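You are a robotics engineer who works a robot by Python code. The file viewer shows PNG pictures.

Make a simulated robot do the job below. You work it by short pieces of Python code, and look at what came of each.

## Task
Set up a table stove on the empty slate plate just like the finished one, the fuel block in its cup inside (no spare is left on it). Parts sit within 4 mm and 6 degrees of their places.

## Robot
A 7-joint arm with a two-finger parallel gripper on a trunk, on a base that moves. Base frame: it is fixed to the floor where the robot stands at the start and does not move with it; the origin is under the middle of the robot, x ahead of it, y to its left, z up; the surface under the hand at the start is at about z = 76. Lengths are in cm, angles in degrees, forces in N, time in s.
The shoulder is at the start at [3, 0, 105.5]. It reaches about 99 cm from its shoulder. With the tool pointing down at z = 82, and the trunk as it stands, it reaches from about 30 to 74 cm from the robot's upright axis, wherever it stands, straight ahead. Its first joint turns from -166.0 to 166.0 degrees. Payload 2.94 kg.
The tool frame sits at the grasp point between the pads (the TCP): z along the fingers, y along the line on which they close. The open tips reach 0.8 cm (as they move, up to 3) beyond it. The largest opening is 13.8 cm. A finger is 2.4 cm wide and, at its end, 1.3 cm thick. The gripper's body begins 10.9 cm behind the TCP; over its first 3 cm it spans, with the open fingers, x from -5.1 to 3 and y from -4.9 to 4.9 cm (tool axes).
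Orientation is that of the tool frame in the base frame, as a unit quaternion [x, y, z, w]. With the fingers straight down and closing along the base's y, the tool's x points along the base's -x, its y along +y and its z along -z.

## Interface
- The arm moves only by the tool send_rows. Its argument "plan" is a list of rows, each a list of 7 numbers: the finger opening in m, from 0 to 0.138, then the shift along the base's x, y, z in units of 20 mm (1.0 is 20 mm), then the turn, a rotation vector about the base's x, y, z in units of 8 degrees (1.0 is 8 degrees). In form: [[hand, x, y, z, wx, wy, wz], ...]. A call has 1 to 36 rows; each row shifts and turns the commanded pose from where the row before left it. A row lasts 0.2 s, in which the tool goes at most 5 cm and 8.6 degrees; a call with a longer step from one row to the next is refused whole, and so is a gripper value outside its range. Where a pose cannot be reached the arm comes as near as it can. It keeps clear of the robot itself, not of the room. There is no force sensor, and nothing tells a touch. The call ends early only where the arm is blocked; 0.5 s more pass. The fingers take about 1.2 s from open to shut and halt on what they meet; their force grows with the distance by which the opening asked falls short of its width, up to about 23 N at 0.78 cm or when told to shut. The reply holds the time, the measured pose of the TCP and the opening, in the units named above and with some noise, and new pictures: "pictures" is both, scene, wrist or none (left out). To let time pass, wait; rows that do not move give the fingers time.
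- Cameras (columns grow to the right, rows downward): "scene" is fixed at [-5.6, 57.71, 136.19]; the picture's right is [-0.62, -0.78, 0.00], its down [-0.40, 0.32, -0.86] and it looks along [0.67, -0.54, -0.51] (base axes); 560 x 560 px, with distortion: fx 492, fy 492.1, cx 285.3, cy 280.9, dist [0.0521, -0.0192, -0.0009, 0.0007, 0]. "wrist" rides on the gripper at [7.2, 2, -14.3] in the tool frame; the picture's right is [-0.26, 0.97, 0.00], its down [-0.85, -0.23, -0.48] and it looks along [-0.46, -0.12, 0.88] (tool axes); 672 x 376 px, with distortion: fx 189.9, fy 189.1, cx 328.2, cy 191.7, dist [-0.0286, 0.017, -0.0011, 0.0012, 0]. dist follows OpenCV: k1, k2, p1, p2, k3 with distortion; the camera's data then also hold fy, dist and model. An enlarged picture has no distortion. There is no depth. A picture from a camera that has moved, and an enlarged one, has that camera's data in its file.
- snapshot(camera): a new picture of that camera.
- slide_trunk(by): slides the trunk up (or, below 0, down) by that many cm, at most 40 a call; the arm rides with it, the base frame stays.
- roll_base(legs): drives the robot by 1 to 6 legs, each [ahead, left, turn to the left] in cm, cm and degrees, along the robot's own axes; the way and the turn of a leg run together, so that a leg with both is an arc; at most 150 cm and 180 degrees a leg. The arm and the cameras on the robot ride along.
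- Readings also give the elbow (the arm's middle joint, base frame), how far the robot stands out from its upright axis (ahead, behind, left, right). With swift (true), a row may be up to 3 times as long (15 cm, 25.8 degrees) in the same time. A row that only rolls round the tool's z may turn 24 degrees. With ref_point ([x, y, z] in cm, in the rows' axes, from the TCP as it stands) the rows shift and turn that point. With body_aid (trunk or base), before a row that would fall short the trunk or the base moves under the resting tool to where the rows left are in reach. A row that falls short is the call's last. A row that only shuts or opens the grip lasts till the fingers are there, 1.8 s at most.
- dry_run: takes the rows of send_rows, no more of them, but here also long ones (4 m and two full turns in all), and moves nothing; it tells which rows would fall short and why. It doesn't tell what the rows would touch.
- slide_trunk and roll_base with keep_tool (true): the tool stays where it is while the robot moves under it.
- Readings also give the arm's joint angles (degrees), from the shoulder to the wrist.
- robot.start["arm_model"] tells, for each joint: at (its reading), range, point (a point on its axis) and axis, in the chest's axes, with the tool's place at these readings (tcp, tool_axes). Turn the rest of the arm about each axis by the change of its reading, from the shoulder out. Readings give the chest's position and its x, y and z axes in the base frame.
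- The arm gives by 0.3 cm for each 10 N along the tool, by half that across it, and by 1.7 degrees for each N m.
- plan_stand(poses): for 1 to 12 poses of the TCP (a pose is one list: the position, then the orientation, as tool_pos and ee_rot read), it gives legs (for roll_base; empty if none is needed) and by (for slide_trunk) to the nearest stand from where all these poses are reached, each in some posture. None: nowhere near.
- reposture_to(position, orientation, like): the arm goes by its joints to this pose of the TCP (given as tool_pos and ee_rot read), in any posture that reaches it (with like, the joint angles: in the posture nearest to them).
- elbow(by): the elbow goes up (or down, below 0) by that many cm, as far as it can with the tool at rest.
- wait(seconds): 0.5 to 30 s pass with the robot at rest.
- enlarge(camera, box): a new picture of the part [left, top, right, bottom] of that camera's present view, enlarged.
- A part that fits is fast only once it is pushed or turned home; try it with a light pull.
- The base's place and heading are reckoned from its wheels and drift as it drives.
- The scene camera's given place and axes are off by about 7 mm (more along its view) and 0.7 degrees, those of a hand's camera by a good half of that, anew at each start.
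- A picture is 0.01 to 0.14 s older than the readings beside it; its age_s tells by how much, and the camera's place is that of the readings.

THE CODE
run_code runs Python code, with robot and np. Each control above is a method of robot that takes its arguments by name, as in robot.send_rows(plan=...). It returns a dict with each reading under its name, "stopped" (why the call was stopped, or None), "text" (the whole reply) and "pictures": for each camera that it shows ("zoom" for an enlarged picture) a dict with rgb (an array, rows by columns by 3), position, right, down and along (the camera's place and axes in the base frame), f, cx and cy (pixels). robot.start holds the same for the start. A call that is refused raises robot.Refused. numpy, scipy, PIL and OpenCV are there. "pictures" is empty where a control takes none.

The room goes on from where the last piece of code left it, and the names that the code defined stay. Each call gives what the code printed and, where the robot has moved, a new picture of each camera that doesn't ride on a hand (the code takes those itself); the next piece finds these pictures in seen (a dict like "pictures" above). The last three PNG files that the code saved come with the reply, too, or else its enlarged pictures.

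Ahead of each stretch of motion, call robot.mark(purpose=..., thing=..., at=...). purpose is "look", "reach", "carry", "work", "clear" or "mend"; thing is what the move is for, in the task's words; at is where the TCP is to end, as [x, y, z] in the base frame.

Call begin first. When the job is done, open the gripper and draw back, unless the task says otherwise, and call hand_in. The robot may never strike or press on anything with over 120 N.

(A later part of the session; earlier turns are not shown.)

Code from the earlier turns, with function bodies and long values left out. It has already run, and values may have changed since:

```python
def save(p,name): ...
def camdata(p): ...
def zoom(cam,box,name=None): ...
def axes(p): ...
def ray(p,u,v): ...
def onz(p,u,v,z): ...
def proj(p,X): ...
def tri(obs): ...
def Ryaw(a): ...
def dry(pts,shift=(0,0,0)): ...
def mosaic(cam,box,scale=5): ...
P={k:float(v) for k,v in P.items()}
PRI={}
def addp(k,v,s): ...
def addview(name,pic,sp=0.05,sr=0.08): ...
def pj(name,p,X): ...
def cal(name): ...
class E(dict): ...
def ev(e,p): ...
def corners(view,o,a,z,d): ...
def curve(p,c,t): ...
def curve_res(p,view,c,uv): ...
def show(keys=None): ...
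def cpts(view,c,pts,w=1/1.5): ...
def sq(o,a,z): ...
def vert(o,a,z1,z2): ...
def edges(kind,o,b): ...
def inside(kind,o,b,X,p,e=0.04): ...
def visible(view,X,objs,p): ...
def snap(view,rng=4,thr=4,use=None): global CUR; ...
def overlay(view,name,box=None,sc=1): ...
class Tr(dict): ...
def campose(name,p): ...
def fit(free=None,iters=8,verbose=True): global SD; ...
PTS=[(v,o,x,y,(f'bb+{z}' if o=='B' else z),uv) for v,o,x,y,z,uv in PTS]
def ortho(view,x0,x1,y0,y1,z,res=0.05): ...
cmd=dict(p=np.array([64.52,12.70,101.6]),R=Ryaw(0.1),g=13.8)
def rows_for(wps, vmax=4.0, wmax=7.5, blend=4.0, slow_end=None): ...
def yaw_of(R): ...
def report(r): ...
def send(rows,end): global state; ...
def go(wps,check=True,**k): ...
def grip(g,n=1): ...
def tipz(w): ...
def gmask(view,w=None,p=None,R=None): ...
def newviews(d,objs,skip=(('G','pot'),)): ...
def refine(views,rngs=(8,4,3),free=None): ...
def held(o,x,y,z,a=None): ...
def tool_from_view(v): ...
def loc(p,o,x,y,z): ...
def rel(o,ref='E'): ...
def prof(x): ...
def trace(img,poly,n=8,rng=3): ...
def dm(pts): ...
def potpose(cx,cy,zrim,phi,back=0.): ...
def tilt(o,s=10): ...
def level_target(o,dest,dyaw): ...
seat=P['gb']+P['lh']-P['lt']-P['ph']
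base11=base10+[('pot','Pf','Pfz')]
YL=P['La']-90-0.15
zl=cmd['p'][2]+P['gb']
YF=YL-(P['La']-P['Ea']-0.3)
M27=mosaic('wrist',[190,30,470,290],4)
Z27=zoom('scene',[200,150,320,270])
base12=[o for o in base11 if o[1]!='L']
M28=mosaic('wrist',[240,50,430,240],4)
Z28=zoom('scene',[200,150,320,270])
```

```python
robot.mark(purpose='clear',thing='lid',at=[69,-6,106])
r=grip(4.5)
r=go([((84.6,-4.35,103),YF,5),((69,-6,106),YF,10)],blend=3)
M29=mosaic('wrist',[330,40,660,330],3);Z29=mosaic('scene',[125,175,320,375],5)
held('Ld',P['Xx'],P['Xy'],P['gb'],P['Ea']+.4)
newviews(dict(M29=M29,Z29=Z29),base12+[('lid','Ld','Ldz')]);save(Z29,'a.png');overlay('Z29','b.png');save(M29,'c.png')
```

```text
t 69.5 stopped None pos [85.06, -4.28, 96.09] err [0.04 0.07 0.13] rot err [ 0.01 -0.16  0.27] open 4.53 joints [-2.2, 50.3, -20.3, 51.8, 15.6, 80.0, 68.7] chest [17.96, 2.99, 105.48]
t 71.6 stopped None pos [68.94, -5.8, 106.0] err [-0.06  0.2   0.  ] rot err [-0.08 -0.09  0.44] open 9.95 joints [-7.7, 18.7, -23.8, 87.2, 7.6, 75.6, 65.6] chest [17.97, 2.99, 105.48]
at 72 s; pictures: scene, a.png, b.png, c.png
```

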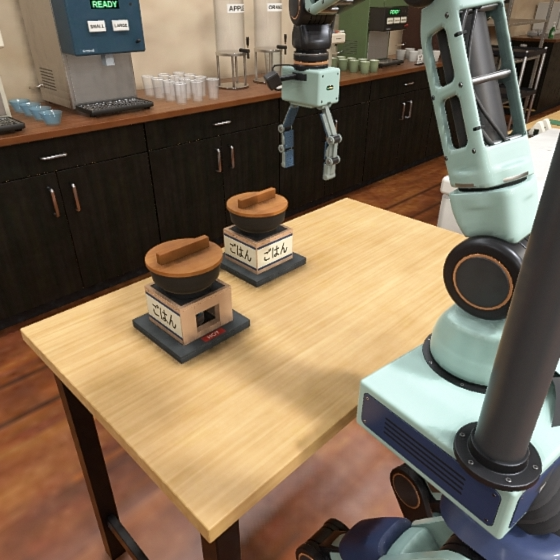

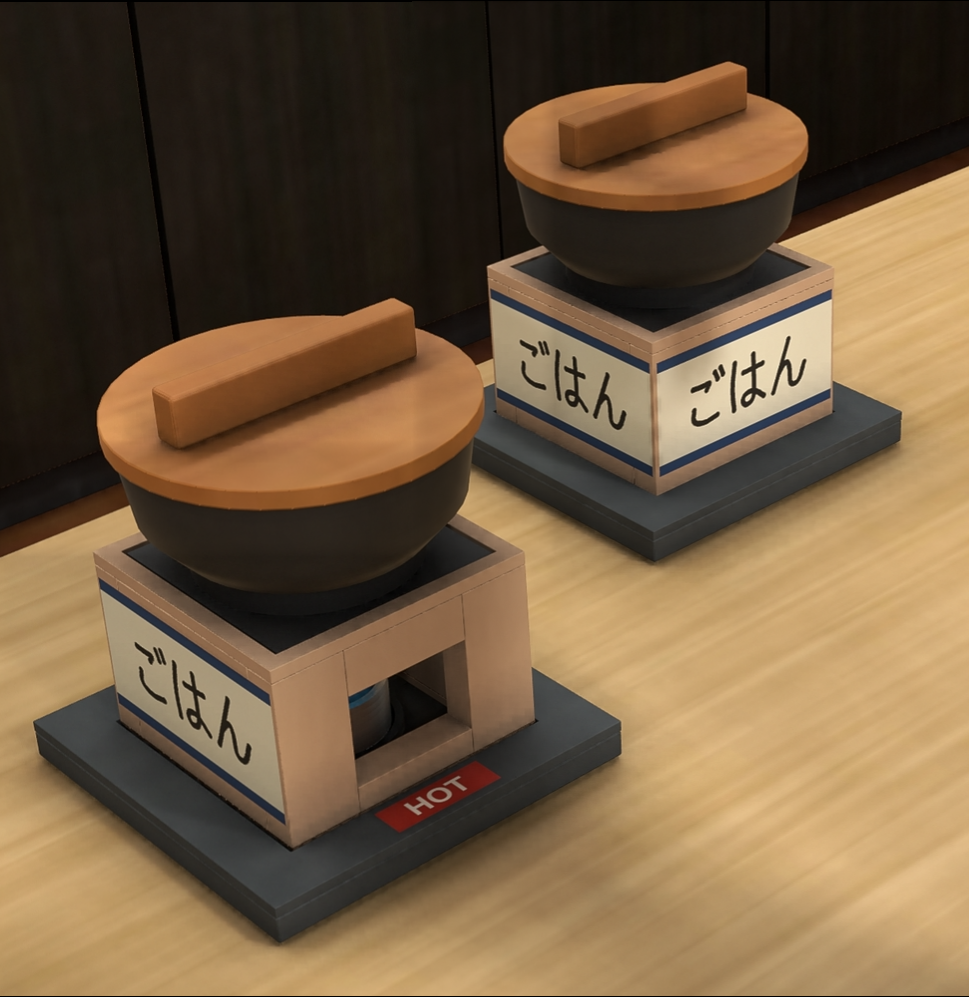

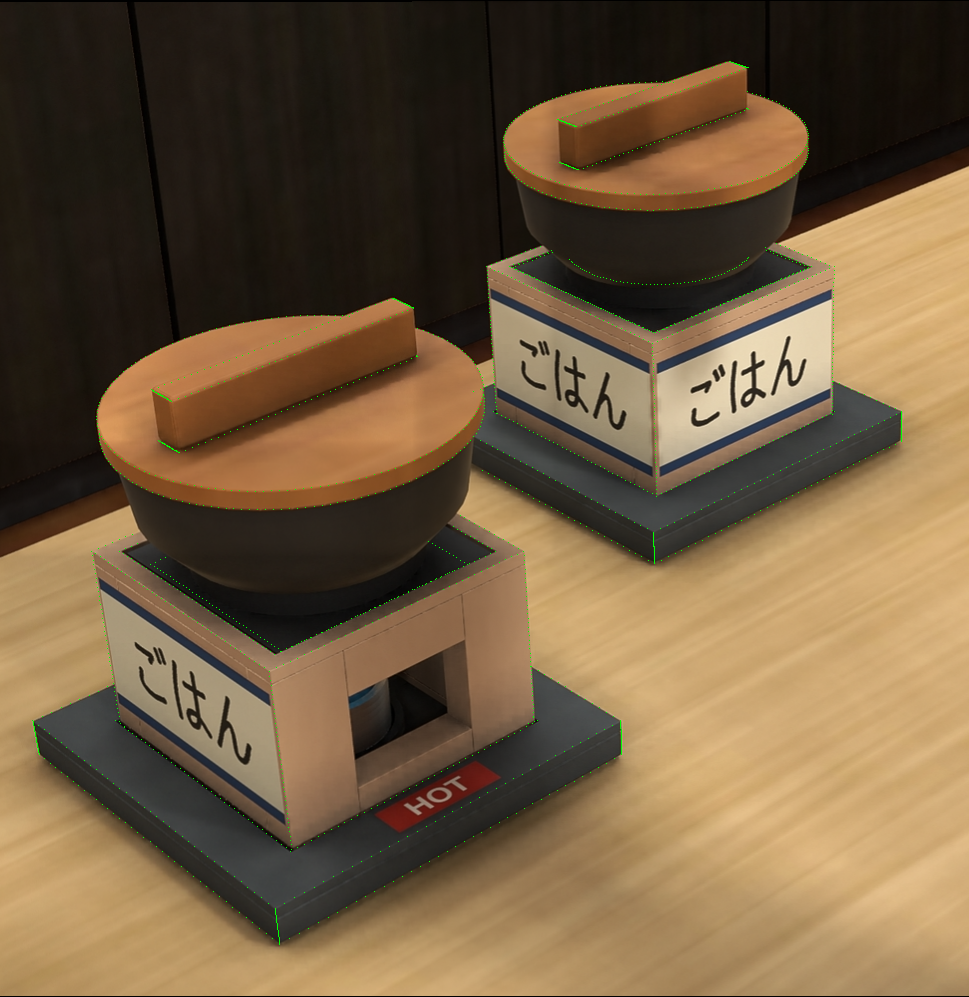

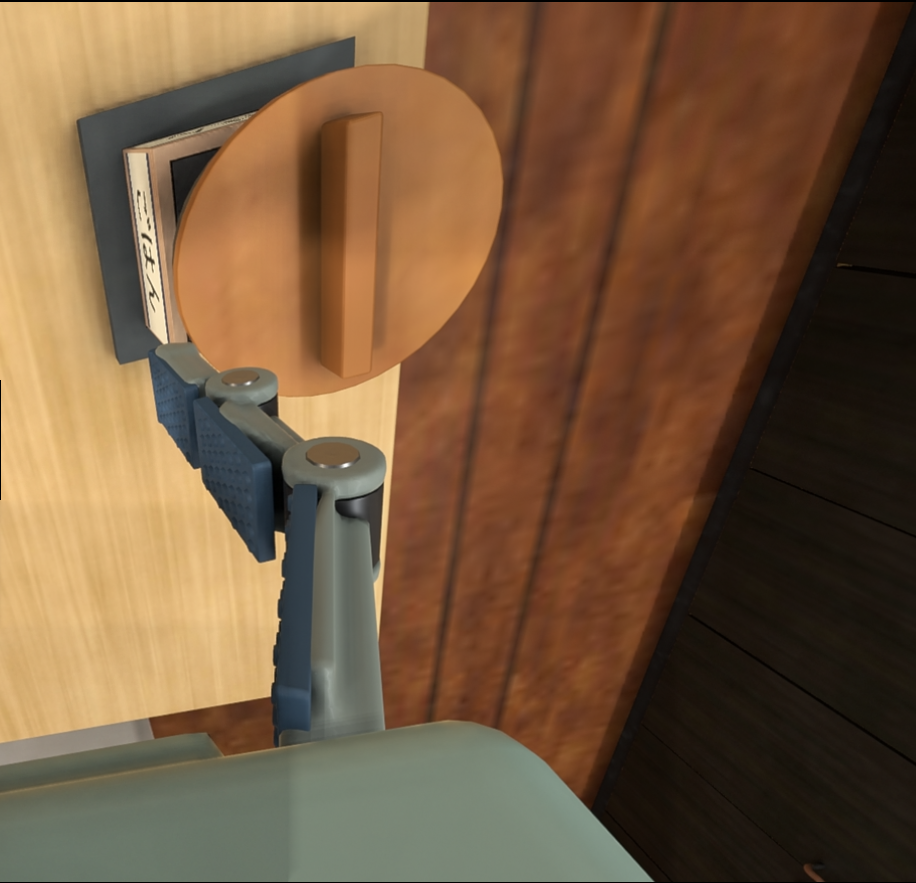

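```python
corners('M29','E','as_','hs',{'-+':(78,121),'++':(355,37)})
cpts('M29',('circ','Ld','lr','Ldz+lh'),[(390,65),(503,190),(300,396),(440,320)])
for (sx,sy),uv in {(1,1):(382,113),(-1,1):(347,118),(1,-1):(371,371),(-1,-1):(341,376)}.items(): PTS.append(('M29','Ld',f'{sx}*hw',f'{sy}*hl','Ldz+lh+hh',np.array(uv,float)))
fit();refine(['M29','Z29'],(3,2))
for n,o in dict(cup='J',fuel='O',body='S',plate='X',pot='Pf',lid='Ld').items(): print(n,rel(o))
print('model: body z',P['fb'],'lid z',P['gb'],'handle',P['Ga']-P['Fa'])
```

```text
n 10799 median|r| 0.25 step 0.0033
n 11442 median|r| 0.25 step 0.003
cup [ 0.02 -0.01  1.37   nan  0.    0.  ]
fuel [ 0.12 -0.03  1.64   nan  0.    0.  ]
body [-0.08  0.05  1.61 -0.09  0.    0.  ]
plate [-0.05  0.06  9.31  0.6   0.03 -0.21]
pot [-0.09  0.03 10.26   nan  0.    0.  ]
lid [ 0.    0.11 15.22  0.47  0.    0.  ]
model: body z 1.671584580932428 lid z 15.410266232963629 handle 0.7585512393385372
at 72 s; pictures: none, as the robot has not moved
```

Request:
hand_in()

```text
Handed in.
```

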